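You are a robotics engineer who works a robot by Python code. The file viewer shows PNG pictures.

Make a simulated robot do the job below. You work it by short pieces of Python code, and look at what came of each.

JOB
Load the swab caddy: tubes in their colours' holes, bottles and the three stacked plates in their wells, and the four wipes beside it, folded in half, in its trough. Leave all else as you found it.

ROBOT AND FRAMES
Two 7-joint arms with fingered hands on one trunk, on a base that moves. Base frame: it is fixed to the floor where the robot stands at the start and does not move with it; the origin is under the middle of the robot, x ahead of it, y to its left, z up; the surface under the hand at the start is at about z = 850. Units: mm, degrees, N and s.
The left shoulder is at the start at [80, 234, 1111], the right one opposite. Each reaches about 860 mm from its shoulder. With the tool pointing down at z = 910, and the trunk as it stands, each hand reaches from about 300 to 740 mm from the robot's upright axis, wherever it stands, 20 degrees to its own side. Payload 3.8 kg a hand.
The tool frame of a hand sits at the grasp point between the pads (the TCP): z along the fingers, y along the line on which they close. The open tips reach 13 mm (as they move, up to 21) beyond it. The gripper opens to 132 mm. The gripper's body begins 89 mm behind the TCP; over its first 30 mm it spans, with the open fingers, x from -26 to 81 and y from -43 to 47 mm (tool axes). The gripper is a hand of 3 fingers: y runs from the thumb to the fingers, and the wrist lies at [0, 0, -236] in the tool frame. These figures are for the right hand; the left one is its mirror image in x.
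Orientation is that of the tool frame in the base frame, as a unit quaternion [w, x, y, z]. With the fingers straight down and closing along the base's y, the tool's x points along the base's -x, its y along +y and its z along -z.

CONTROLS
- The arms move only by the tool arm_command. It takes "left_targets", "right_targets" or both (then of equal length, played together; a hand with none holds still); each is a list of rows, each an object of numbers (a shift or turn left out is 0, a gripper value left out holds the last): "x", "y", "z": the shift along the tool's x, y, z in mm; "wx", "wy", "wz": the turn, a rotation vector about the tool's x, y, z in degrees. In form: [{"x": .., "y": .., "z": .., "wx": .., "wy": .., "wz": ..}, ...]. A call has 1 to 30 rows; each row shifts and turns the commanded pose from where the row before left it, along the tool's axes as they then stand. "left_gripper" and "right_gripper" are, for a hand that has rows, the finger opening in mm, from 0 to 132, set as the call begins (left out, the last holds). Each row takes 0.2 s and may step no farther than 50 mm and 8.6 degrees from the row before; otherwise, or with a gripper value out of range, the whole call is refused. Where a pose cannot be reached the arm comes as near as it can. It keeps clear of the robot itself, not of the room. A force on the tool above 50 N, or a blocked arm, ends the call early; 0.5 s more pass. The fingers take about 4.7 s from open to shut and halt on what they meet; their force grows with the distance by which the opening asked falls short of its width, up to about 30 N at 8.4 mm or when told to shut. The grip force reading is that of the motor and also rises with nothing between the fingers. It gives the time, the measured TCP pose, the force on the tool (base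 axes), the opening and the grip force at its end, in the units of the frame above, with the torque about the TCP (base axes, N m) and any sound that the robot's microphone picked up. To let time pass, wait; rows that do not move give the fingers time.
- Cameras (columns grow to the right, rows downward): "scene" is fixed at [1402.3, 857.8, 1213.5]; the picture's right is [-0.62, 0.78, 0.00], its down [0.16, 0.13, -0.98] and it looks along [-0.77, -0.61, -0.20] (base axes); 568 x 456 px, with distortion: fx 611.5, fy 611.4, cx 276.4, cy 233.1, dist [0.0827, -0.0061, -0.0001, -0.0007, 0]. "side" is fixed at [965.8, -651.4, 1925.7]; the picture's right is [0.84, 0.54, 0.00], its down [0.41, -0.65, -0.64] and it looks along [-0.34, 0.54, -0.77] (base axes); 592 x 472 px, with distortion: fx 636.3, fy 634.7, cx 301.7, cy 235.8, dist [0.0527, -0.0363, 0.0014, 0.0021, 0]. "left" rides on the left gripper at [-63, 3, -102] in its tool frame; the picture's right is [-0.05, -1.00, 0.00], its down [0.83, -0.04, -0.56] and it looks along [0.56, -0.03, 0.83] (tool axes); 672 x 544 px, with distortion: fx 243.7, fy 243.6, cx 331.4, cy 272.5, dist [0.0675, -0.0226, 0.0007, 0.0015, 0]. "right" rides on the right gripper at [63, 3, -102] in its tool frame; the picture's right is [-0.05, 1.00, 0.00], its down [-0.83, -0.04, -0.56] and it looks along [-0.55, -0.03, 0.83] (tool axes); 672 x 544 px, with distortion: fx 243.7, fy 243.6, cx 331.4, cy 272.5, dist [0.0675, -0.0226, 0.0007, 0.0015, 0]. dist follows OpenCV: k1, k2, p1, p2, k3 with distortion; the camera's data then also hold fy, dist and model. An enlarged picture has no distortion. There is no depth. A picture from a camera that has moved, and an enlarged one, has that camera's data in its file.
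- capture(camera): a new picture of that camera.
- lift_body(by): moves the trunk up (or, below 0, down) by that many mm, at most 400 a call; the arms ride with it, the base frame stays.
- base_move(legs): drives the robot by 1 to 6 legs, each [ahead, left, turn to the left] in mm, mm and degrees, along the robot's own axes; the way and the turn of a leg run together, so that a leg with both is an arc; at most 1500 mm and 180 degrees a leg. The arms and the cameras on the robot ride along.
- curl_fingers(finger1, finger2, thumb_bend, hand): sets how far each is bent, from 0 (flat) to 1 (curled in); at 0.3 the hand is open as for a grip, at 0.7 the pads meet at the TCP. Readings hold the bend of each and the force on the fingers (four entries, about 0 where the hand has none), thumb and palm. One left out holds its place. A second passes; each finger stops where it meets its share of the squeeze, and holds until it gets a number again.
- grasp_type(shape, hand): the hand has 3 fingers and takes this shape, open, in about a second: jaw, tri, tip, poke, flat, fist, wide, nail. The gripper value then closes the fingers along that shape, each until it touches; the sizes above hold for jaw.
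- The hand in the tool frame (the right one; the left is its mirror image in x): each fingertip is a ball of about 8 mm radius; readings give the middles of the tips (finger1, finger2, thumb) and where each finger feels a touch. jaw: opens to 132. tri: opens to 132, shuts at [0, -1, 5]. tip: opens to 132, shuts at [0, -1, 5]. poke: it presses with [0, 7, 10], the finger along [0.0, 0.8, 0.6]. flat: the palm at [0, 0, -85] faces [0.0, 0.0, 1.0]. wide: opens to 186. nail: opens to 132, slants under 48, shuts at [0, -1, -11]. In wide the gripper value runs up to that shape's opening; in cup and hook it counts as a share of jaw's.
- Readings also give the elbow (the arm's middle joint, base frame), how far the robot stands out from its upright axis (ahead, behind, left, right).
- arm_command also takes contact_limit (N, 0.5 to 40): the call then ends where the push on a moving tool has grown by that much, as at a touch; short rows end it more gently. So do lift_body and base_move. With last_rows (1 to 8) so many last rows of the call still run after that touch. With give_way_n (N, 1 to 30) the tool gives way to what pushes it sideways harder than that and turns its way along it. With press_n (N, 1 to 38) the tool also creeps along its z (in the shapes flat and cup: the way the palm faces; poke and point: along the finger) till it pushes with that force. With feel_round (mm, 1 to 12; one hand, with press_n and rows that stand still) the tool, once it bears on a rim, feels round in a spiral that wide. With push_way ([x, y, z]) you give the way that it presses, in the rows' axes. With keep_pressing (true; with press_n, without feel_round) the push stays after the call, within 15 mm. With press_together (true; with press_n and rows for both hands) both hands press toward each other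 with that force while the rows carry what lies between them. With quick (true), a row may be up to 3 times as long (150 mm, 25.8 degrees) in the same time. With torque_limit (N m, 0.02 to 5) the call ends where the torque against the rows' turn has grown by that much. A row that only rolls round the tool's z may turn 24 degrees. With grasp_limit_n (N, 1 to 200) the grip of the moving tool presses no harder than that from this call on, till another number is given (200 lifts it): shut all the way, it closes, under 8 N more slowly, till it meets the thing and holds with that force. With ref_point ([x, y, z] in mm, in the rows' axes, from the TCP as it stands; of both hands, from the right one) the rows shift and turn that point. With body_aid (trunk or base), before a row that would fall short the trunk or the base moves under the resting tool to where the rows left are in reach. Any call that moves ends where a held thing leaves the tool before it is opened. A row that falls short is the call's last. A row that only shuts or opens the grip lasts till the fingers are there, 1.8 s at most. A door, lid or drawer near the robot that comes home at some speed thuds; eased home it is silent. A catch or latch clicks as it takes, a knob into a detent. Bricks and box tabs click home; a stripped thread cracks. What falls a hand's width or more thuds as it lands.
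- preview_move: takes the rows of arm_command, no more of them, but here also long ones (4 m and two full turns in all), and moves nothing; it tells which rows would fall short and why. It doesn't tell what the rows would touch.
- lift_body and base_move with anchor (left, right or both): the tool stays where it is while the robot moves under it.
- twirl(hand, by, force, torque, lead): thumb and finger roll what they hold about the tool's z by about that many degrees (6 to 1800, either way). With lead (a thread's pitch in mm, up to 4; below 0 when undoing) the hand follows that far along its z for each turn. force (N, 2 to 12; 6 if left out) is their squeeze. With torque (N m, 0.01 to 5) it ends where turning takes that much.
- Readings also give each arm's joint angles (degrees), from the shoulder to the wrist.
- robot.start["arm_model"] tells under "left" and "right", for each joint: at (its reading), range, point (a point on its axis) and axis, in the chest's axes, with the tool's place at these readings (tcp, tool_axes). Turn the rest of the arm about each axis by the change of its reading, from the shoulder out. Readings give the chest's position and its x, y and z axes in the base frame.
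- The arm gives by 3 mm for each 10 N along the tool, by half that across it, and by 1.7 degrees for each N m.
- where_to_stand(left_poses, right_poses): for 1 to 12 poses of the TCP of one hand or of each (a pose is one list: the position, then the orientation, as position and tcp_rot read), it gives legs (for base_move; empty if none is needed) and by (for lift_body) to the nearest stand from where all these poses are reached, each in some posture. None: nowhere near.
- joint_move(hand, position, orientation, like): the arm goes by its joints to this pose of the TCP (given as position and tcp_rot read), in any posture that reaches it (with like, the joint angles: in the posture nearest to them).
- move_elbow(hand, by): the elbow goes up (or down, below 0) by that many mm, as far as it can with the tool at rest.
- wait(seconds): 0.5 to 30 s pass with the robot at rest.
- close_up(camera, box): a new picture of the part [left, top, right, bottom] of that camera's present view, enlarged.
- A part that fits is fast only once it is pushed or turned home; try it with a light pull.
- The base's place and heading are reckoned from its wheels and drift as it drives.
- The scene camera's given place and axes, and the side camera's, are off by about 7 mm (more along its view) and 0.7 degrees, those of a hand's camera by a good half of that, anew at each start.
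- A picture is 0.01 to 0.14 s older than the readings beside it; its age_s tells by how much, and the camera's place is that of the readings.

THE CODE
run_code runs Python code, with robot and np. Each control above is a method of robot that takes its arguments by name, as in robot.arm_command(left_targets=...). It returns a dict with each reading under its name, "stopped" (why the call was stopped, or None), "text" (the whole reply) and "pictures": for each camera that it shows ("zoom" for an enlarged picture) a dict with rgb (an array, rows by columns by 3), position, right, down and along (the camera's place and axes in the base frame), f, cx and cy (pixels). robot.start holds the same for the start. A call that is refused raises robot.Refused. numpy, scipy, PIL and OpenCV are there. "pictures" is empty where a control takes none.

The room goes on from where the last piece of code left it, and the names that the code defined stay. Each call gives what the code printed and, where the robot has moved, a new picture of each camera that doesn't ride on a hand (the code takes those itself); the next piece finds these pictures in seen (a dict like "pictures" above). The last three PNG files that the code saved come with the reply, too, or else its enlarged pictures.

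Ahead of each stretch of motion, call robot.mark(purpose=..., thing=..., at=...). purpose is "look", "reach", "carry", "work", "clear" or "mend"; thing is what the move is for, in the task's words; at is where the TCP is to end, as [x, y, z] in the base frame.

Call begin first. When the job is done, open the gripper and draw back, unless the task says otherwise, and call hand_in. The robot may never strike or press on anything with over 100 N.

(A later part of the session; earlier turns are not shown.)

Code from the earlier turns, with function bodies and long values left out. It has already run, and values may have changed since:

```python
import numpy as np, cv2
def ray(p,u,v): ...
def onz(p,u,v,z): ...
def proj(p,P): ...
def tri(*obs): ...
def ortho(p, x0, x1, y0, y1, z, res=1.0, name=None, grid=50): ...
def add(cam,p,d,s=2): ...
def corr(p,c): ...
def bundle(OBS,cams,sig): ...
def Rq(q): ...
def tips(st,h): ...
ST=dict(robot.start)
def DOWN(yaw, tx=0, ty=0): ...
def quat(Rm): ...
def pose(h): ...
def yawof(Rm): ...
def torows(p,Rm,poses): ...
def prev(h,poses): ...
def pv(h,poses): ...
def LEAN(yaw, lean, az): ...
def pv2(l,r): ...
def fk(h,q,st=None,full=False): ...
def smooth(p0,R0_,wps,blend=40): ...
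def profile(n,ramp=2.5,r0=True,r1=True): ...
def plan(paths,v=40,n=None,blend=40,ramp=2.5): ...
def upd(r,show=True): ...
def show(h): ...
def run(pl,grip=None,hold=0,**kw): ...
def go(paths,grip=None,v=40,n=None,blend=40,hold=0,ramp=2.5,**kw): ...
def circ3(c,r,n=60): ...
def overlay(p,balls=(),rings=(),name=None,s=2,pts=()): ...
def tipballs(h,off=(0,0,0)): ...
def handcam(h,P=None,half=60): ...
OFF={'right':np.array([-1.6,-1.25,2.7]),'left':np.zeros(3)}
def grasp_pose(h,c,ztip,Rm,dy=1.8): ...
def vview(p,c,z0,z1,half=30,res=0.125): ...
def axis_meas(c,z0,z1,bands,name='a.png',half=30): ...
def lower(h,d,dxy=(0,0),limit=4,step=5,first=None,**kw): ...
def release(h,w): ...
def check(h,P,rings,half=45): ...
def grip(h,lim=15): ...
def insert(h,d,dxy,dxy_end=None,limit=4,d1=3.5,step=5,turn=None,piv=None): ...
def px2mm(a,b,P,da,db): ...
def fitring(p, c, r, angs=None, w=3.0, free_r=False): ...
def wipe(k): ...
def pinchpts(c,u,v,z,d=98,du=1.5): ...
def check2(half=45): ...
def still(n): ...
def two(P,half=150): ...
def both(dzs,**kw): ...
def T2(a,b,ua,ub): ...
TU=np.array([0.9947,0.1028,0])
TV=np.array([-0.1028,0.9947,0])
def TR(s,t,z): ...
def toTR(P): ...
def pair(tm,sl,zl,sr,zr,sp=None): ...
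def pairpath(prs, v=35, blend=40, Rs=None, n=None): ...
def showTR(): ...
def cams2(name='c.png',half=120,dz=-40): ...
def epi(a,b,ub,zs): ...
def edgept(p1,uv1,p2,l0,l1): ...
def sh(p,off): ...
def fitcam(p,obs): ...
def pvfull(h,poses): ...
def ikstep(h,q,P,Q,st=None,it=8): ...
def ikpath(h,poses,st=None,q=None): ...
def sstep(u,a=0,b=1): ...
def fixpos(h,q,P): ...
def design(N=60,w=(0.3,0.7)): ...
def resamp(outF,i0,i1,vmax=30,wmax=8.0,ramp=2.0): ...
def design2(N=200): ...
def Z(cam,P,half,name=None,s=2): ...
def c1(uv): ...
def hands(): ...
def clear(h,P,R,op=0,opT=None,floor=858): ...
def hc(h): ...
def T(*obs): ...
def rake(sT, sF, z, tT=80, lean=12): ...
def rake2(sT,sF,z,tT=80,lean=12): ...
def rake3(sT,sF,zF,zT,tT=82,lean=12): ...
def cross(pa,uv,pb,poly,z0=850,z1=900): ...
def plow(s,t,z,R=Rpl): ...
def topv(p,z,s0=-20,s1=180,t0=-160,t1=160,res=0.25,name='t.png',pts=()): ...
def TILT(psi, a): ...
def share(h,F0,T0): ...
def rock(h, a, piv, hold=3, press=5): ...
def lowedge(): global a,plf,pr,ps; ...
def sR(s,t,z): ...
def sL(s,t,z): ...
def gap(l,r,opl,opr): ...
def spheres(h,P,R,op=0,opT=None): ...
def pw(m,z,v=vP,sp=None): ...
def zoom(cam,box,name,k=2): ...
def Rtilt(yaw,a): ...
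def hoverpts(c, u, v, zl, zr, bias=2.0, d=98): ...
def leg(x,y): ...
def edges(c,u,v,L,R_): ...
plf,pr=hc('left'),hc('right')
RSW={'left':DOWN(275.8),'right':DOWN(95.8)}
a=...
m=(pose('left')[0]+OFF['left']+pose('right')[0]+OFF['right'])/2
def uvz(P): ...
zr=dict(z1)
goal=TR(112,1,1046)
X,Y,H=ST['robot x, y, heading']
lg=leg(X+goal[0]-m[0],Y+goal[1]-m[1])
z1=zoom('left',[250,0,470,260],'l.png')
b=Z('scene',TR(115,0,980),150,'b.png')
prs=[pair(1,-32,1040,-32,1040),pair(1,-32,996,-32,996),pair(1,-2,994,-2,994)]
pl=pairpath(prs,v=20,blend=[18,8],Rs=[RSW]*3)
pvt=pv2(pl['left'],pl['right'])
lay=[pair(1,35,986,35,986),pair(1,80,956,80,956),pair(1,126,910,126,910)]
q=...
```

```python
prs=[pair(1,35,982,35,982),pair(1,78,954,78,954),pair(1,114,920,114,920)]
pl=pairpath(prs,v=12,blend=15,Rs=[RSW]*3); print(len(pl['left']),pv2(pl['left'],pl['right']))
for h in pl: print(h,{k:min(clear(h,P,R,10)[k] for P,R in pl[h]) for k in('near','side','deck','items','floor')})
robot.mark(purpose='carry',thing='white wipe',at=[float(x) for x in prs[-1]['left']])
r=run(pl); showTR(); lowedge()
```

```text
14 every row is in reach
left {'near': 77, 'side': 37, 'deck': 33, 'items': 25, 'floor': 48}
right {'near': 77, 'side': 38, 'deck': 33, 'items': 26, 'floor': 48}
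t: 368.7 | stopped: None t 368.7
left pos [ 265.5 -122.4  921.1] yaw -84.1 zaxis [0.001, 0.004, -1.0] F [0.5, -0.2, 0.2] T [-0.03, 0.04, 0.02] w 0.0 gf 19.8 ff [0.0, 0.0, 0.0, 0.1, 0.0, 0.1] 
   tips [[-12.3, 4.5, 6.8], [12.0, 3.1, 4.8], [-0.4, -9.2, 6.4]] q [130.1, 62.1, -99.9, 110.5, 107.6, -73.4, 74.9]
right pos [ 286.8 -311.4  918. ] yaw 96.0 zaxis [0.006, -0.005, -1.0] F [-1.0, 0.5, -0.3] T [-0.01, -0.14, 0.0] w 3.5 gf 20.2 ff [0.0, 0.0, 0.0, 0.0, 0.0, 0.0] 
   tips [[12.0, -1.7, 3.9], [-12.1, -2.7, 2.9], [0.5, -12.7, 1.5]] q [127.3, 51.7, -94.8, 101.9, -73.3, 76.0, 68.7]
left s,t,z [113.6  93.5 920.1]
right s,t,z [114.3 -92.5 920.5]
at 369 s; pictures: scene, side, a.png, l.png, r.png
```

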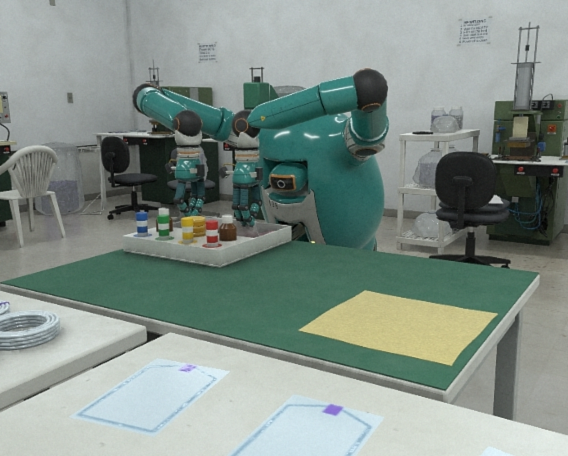

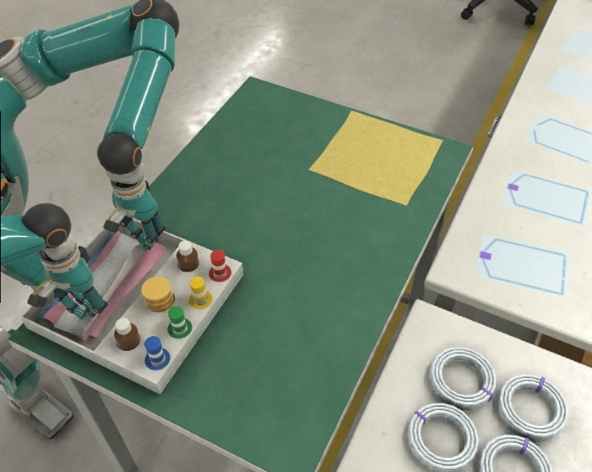

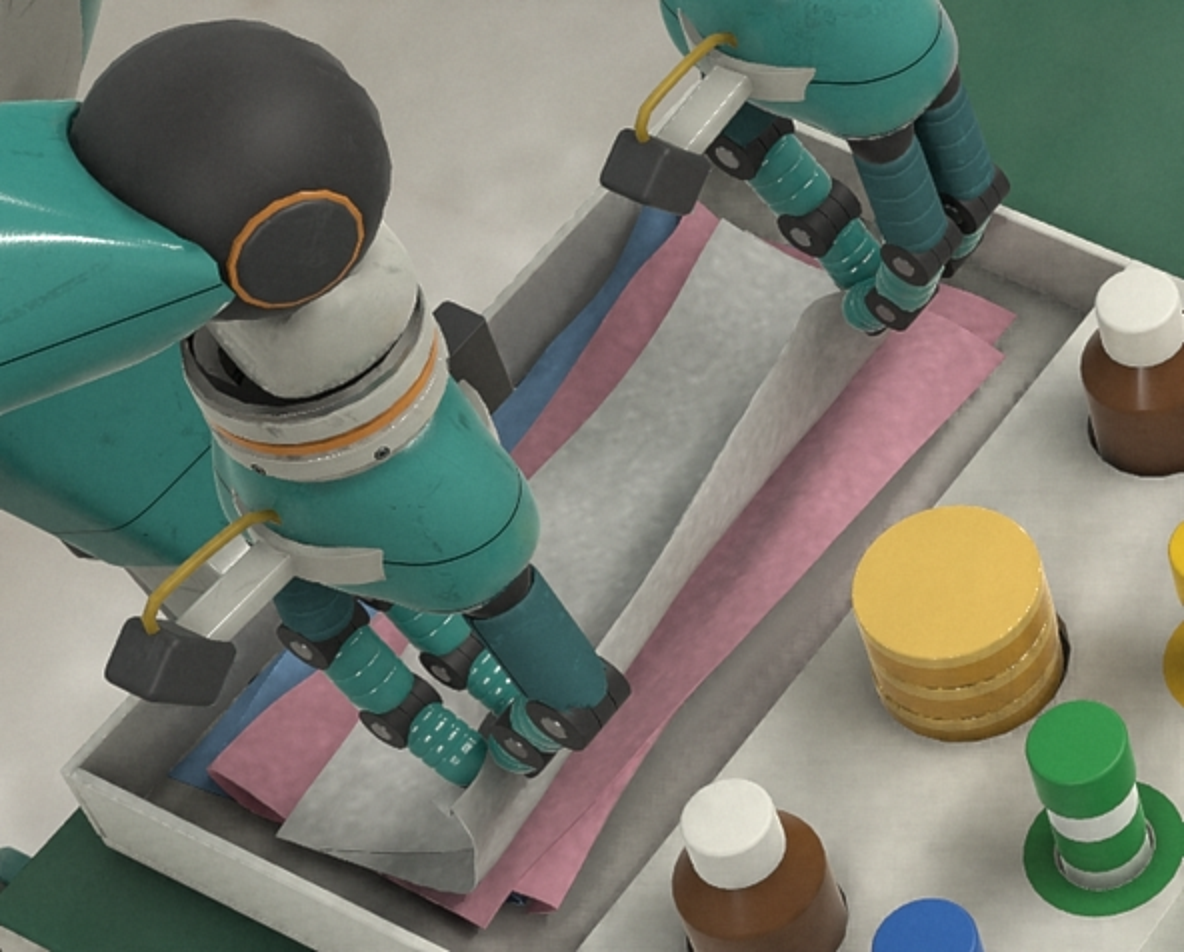

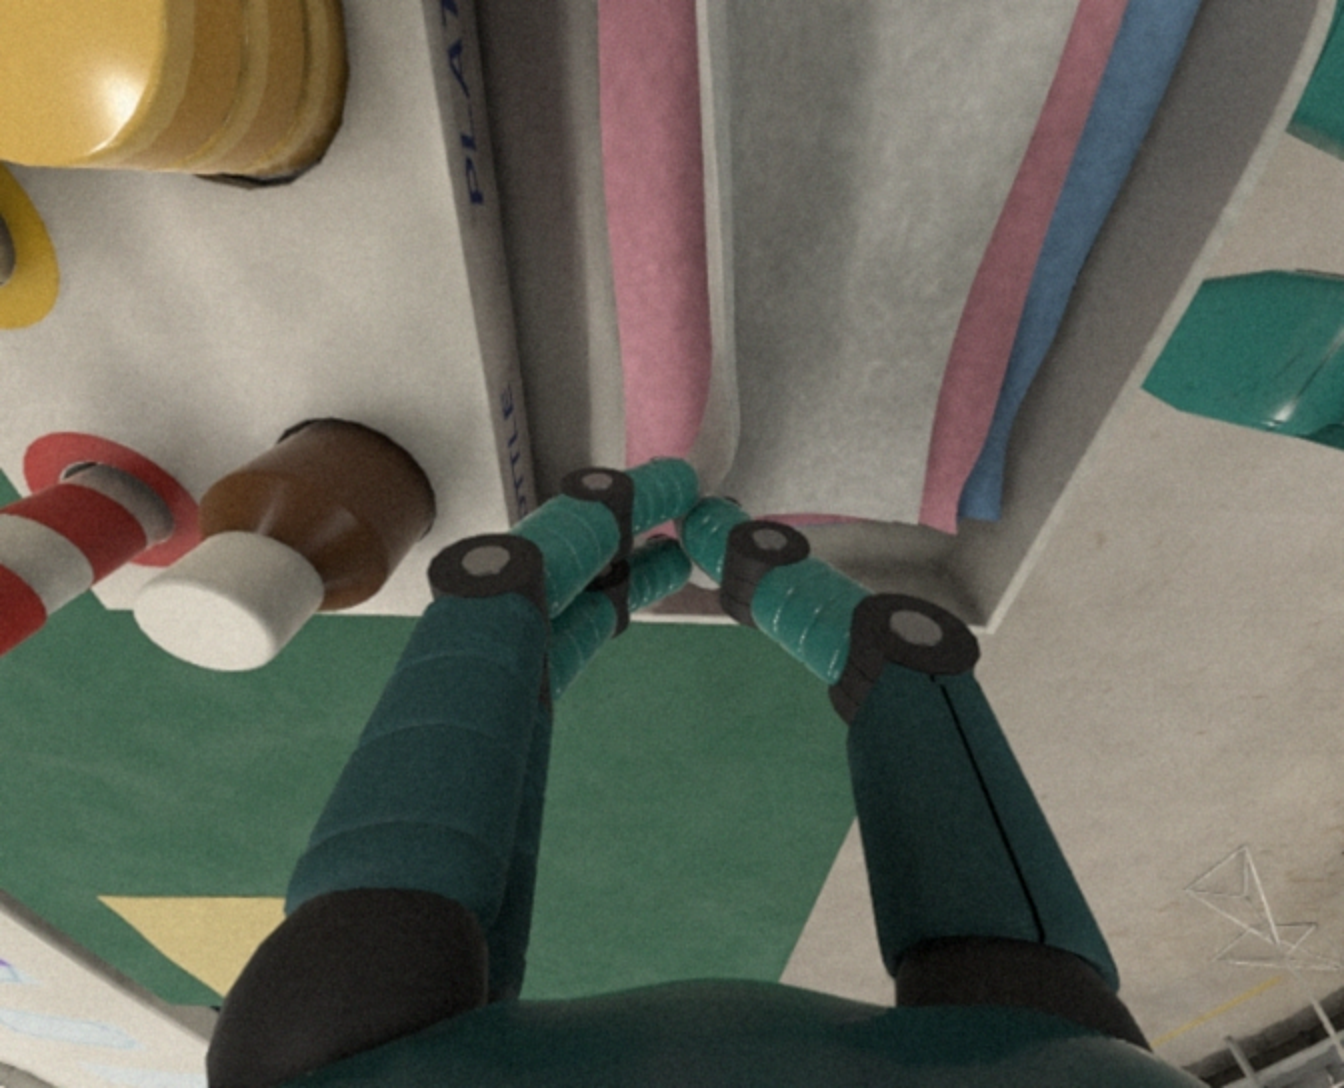

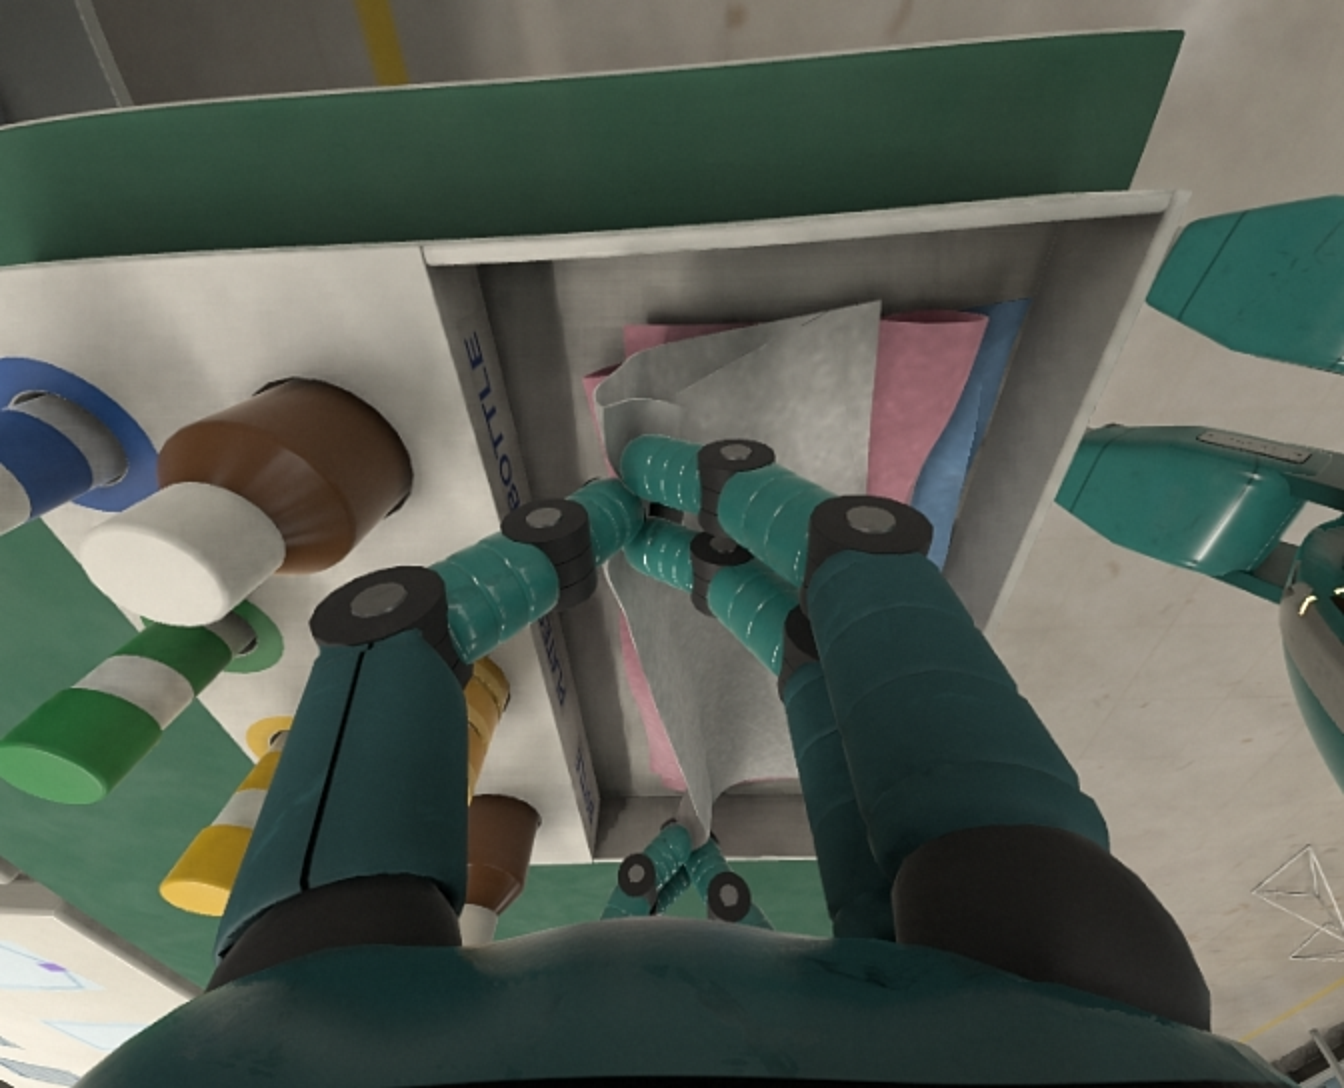

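```python
azF=np.degrees(np.arctan2(TU[1],TU[0]))
RG={'left':LEAN(275.8,5,azF),'right':LEAN(95.8,5,azF)}
prs=[pair(1,125,914,128,922),pair(1,131,904,137,917)]
pl=pairpath(prs,v=7,blend=6,Rs=[RG]*2); print(len(pl['left']),pv2(pl['left'],pl['right']))
cl={h:{k:min(clear(h,P,R,10)[k] for P,R in pl[h]) for k in('deck','items','floor')} for h in pl}; print(cl,[clear(h,*pl[h][-1],21) for h in pl])
if min(c_['items'] for c_ in cl.values())>=6:
    robot.mark(purpose='carry',thing='white wipe',at=[float(x) for x in prs[-1]['left']])
    r=run(pl,contact_limit=4); showTR(); lowedge()
```

```text
7 every row is in reach
{'left': {'deck': 12, 'items': 7, 'floor': 31}, 'right': {'deck': 18, 'items': 7, 'floor': 44}} [{'near': 86, 'side': 32, 'deck': 10, 'items': 5, 'floor': 31}, {'near': 97, 'side': 37, 'deck': 15, 'items': 4, 'floor': 44}]
t: 370.5 | stopped: None t 370.5
left pos [ 283.6 -121.   904.8] yaw -84.5 zaxis [0.086, 0.003, -0.996] F [0.1, -0.3, -0.1] T [-0.02, -0.01, 0.0] w 0.0 gf 19.5 ff [0.0, 0.0, 0.0, 0.0, 0.0, 0.1] 
   tips [[-12.3, 4.5, 6.8], [12.0, 3.1, 4.8], [-0.4, -9.2, 6.4]] q [128.6, 61.8, -100.8, 111.4, 100.9, -69.9, 76.9]
right pos [ 309.8 -307.3  914.2] yaw 95.8 zaxis [0.087, 0.01, -0.996] F [0.0, 0.7, 0.1] T [-0.06, 0.05, 0.01] w 3.5 gf 20.3 ff [0.0, 0.0, 0.0, 0.0, 0.0, 0.0] 
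   tips [[12.0, -1.7, 3.9], [-12.1, -2.7, 2.9], [0.5, -12.7, 1.5]] q [127.0, 51.2, -95.4, 101.1, -77.9, 73.5, 69.7]
left s,t,z [131.8  93.  903.8]
right s,t,z [137.6 -90.8 916.7]
at 371 s; pictures: scene, side, a.png, l.png, r.png
```

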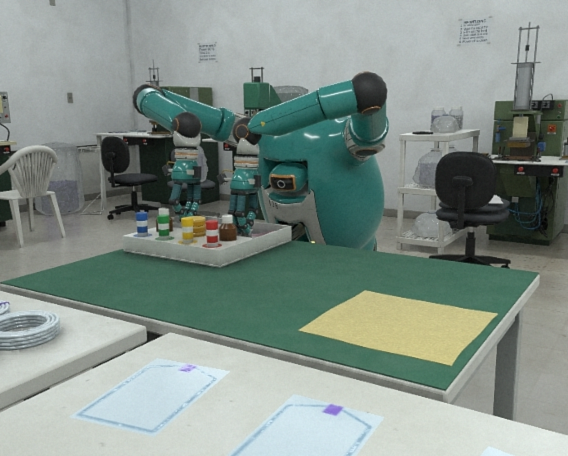

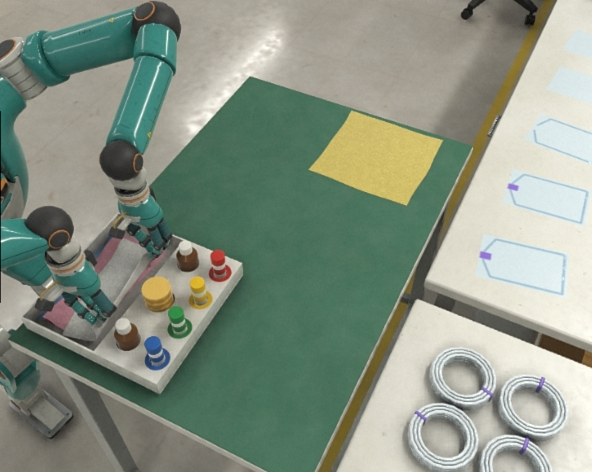

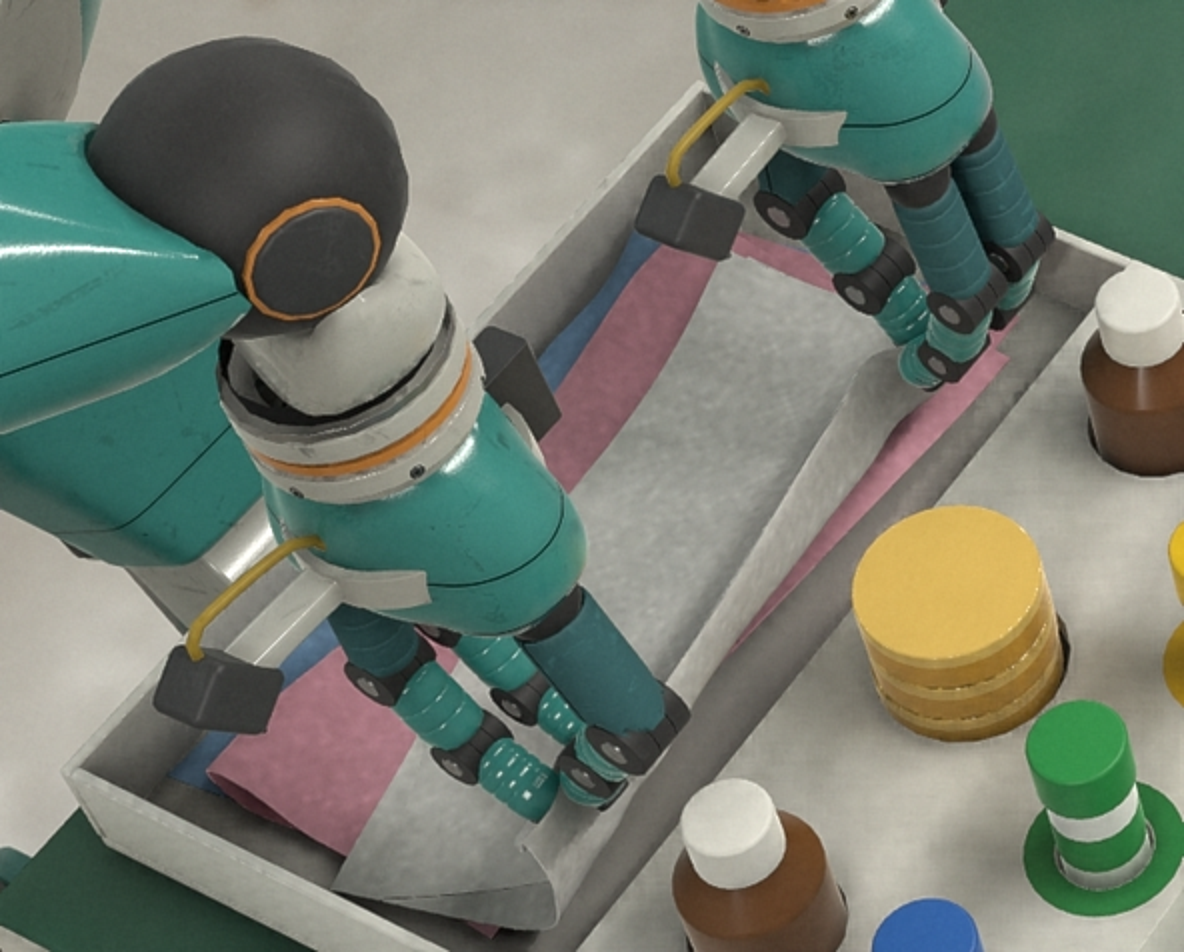

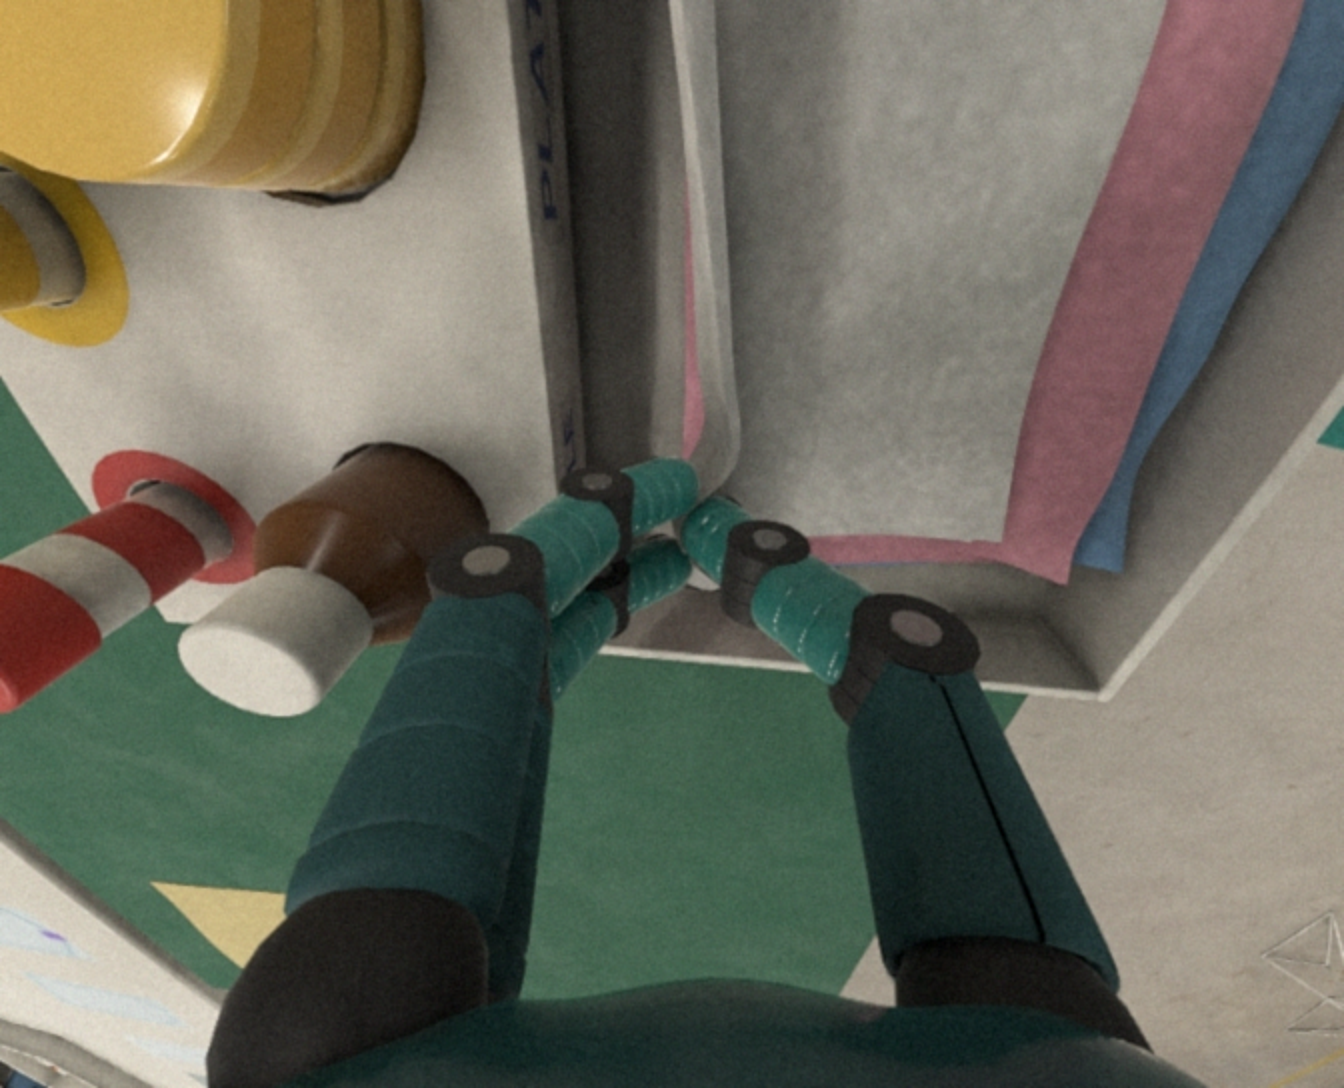

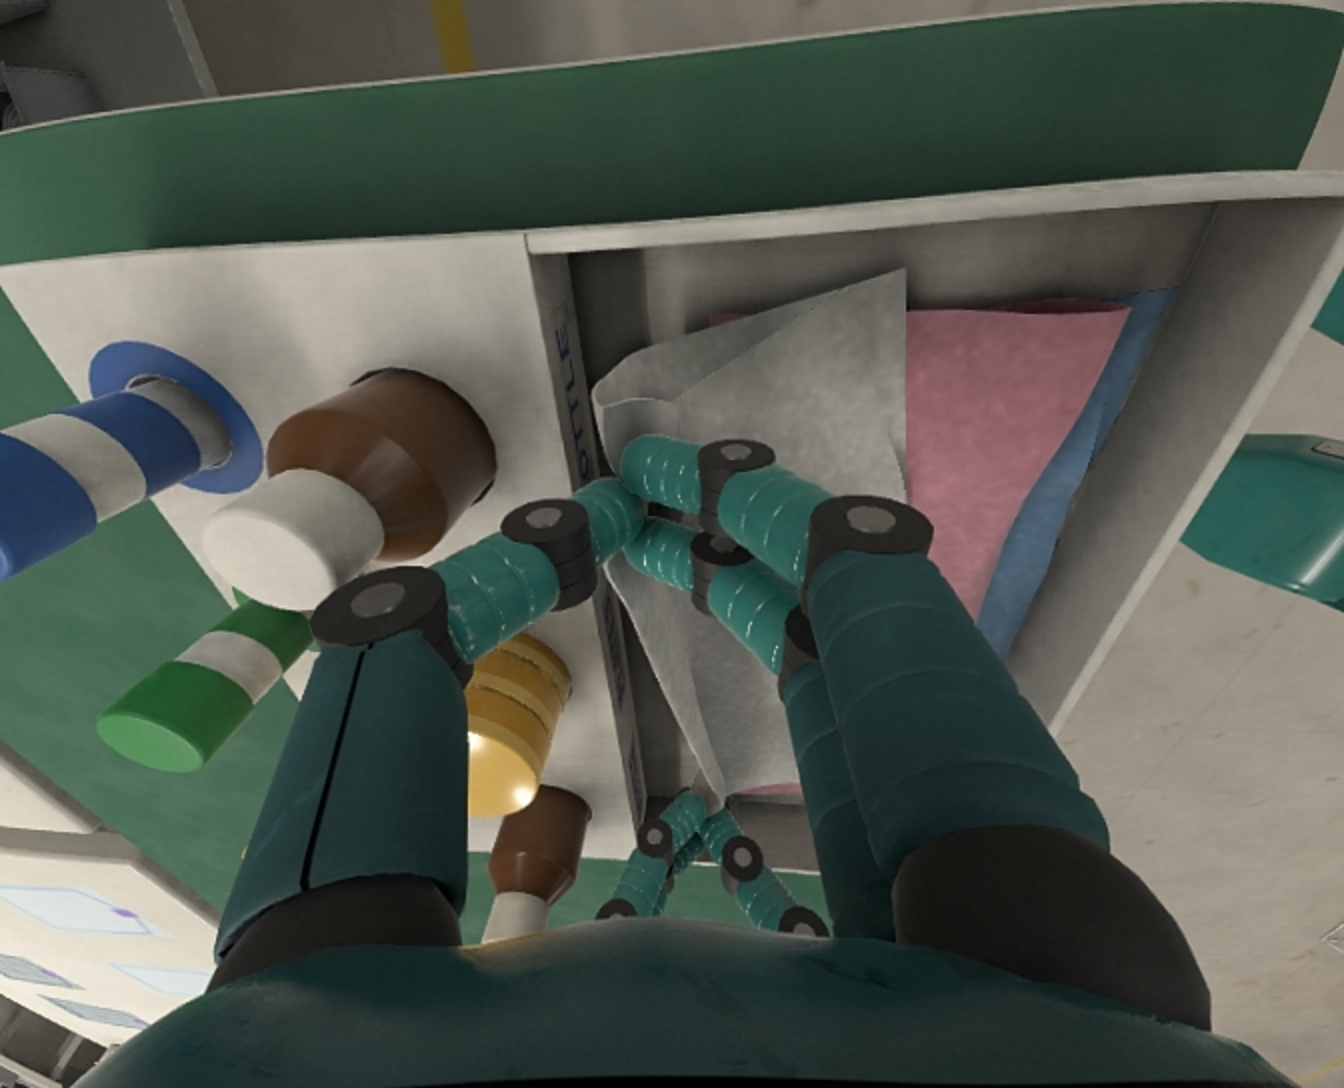

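```python
SP=184.
prs=[pair(2,85,958,100,962),pair(2,55,1000,70,1000),pair(2,14,999,14,999)]
pl=pairpath(prs,v=17,blend=[15,15],Rs=[RSW]*3); print(len(pl['left']),pv2(pl['left'],pl['right']))
print({h:{k:min(clear(h,P,R,10)[k] for P,R in pl[h]) for k in('deck','items','near')} for h in pl})
robot.mark(purpose='mend',thing='white wipe',at=[float(x) for x in prs[-1]['left']])
r=run(pl); showTR(); lowedge()
```

```text
13 every row is in reach
{'left': {'deck': 16, 'items': 11, 'near': 83}, 'right': {'deck': 22, 'items': 9, 'near': 93}}
t: 373.4 | stopped: None t 373.4
left pos [ 166.1 -133.1 1000.1] yaw -84.0 zaxis [-0.003, -0.0, -1.0] F [0.2, -0.2, -0.2] T [0.0, 0.01, -0.01] w 0.0 gf 19.5 ff [0.0, 0.0, 0.1, 0.0, 0.0, 0.0] 
   tips [[-12.3, 4.5, 6.8], [12.0, 3.1, 4.8], [-0.4, -9.2, 6.4]] q [141.6, 68.6, -94.2, 126.8, 117.9, -78.3, 86.8]
right pos [ 186.5 -319.7  997.1] yaw 95.7 zaxis [-0.003, 0.003, -1.0] F [-0.1, 0.2, -0.1] T [0.0, 0.0, 0.01] w 3.5 gf 20.0 ff [0.0, 0.1, 0.0, 0.0, 0.1, 0.0] 
   tips [[12.0, -1.7, 3.9], [-12.1, -2.7, 2.9], [0.5, -12.7, 1.5]] q [137.0, 59.9, -88.7, 120.2, -64.0, 80.2, 81.4]
left s,t,z [ 13.6  93.1 999.1]
right s,t,z [ 13.7 -90.5 999.6]
at 374 s; pictures: scene, side, a.png, l.png, r.png
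```

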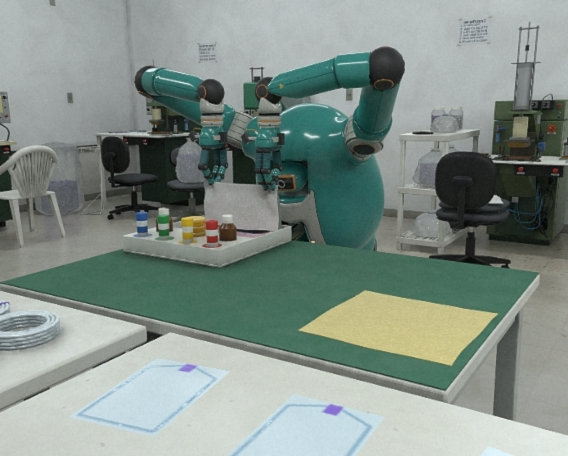

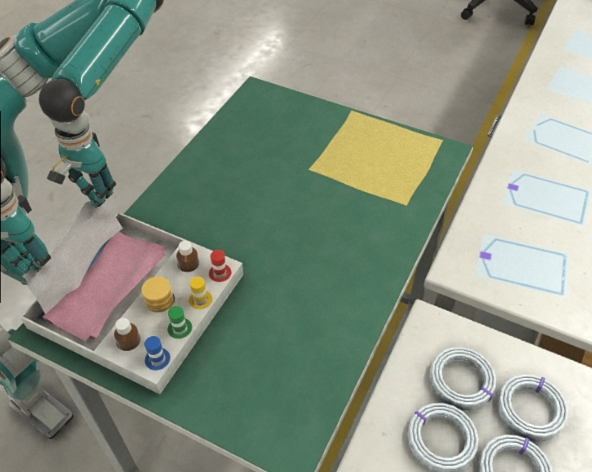

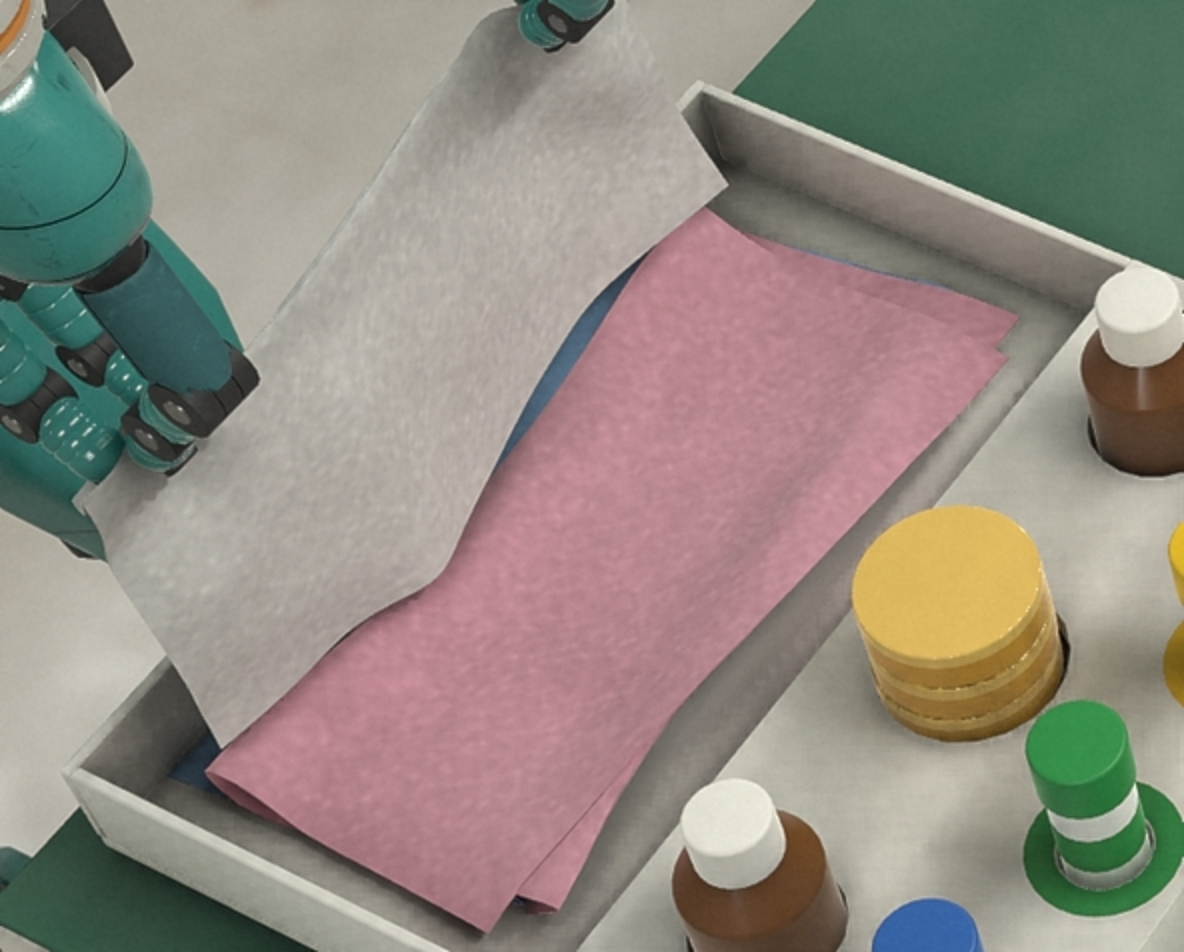

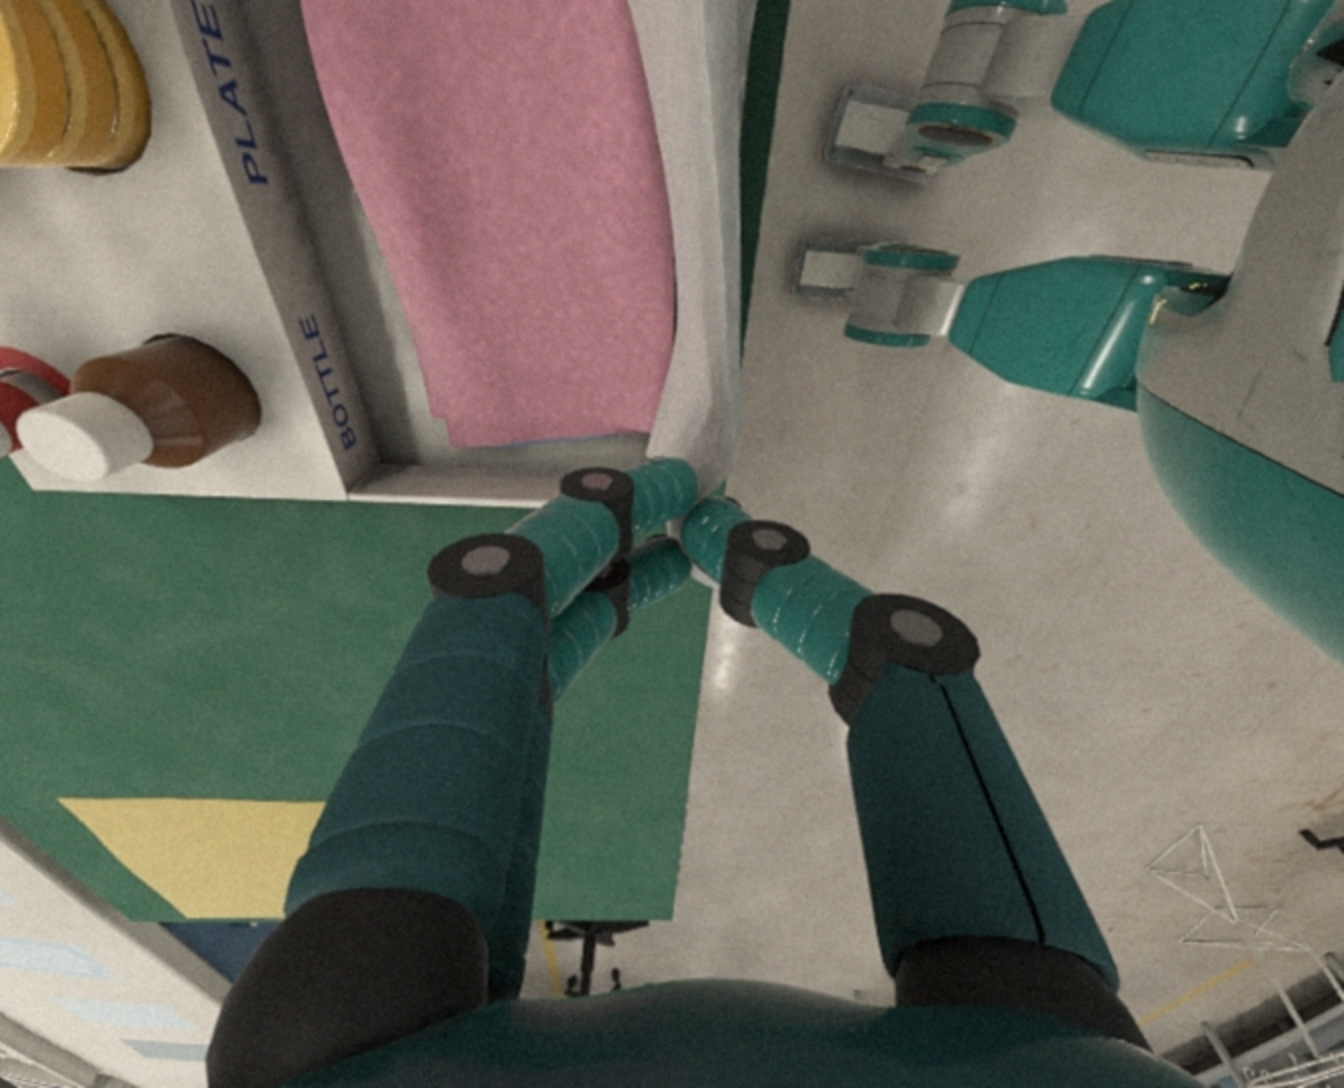

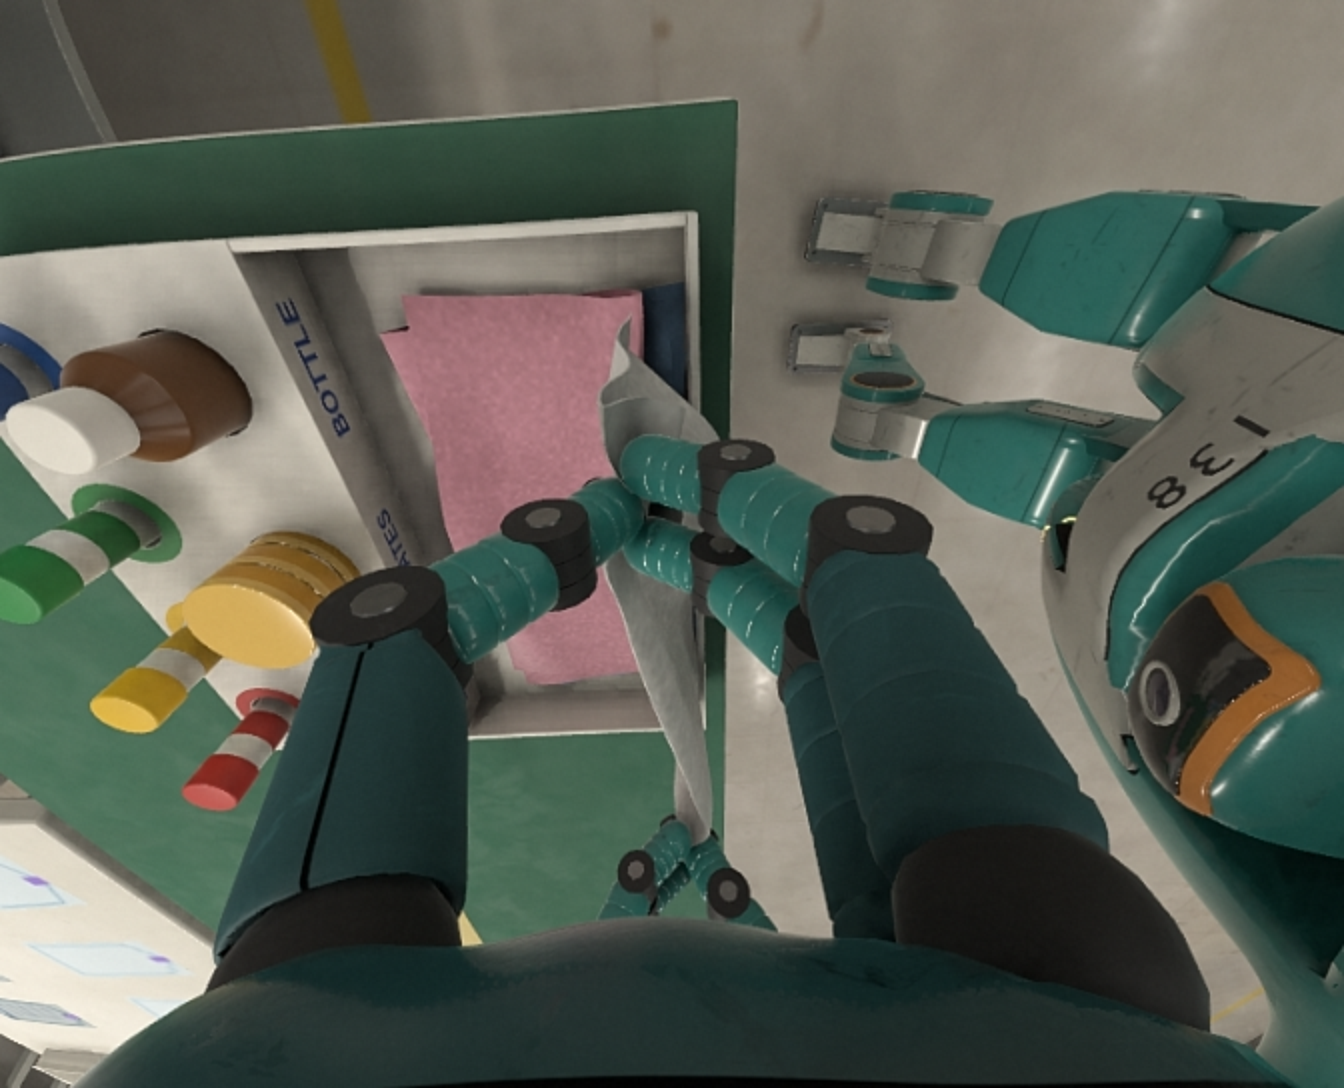

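```python
showTR()
print('far edge',[toTR(onz(a,*c1(uv),876)).round().tolist() for uv in ((222,748),(340,640),(432,583),(470,510),(510,435),(570,330),(650,248),(728,185))])
z1=zoom('right',[270,130,400,235],'r.png'); z2=zoom('left',[270,0,430,260],'l.png'); b=Z('scene',TR(14,0,930),140,'b.png')
```

```text
left s,t,z [ 13.6  93.1 999.1]
right s,t,z [ 13.7 -90.5 999.6]
far edge [[18.0, -116.0, 876.0], [24.0, -71.0, 876.0], [35.0, -42.0, 876.0], [28.0, -15.0, 876.0], [20.0, 13.0, 876.0], [11.0, 55.0, 876.0], [13.0, 94.0, 876.0], [19.0, 127.0, 876.0]]
at 374 s; pictures: r.png, l.png, b.png
```

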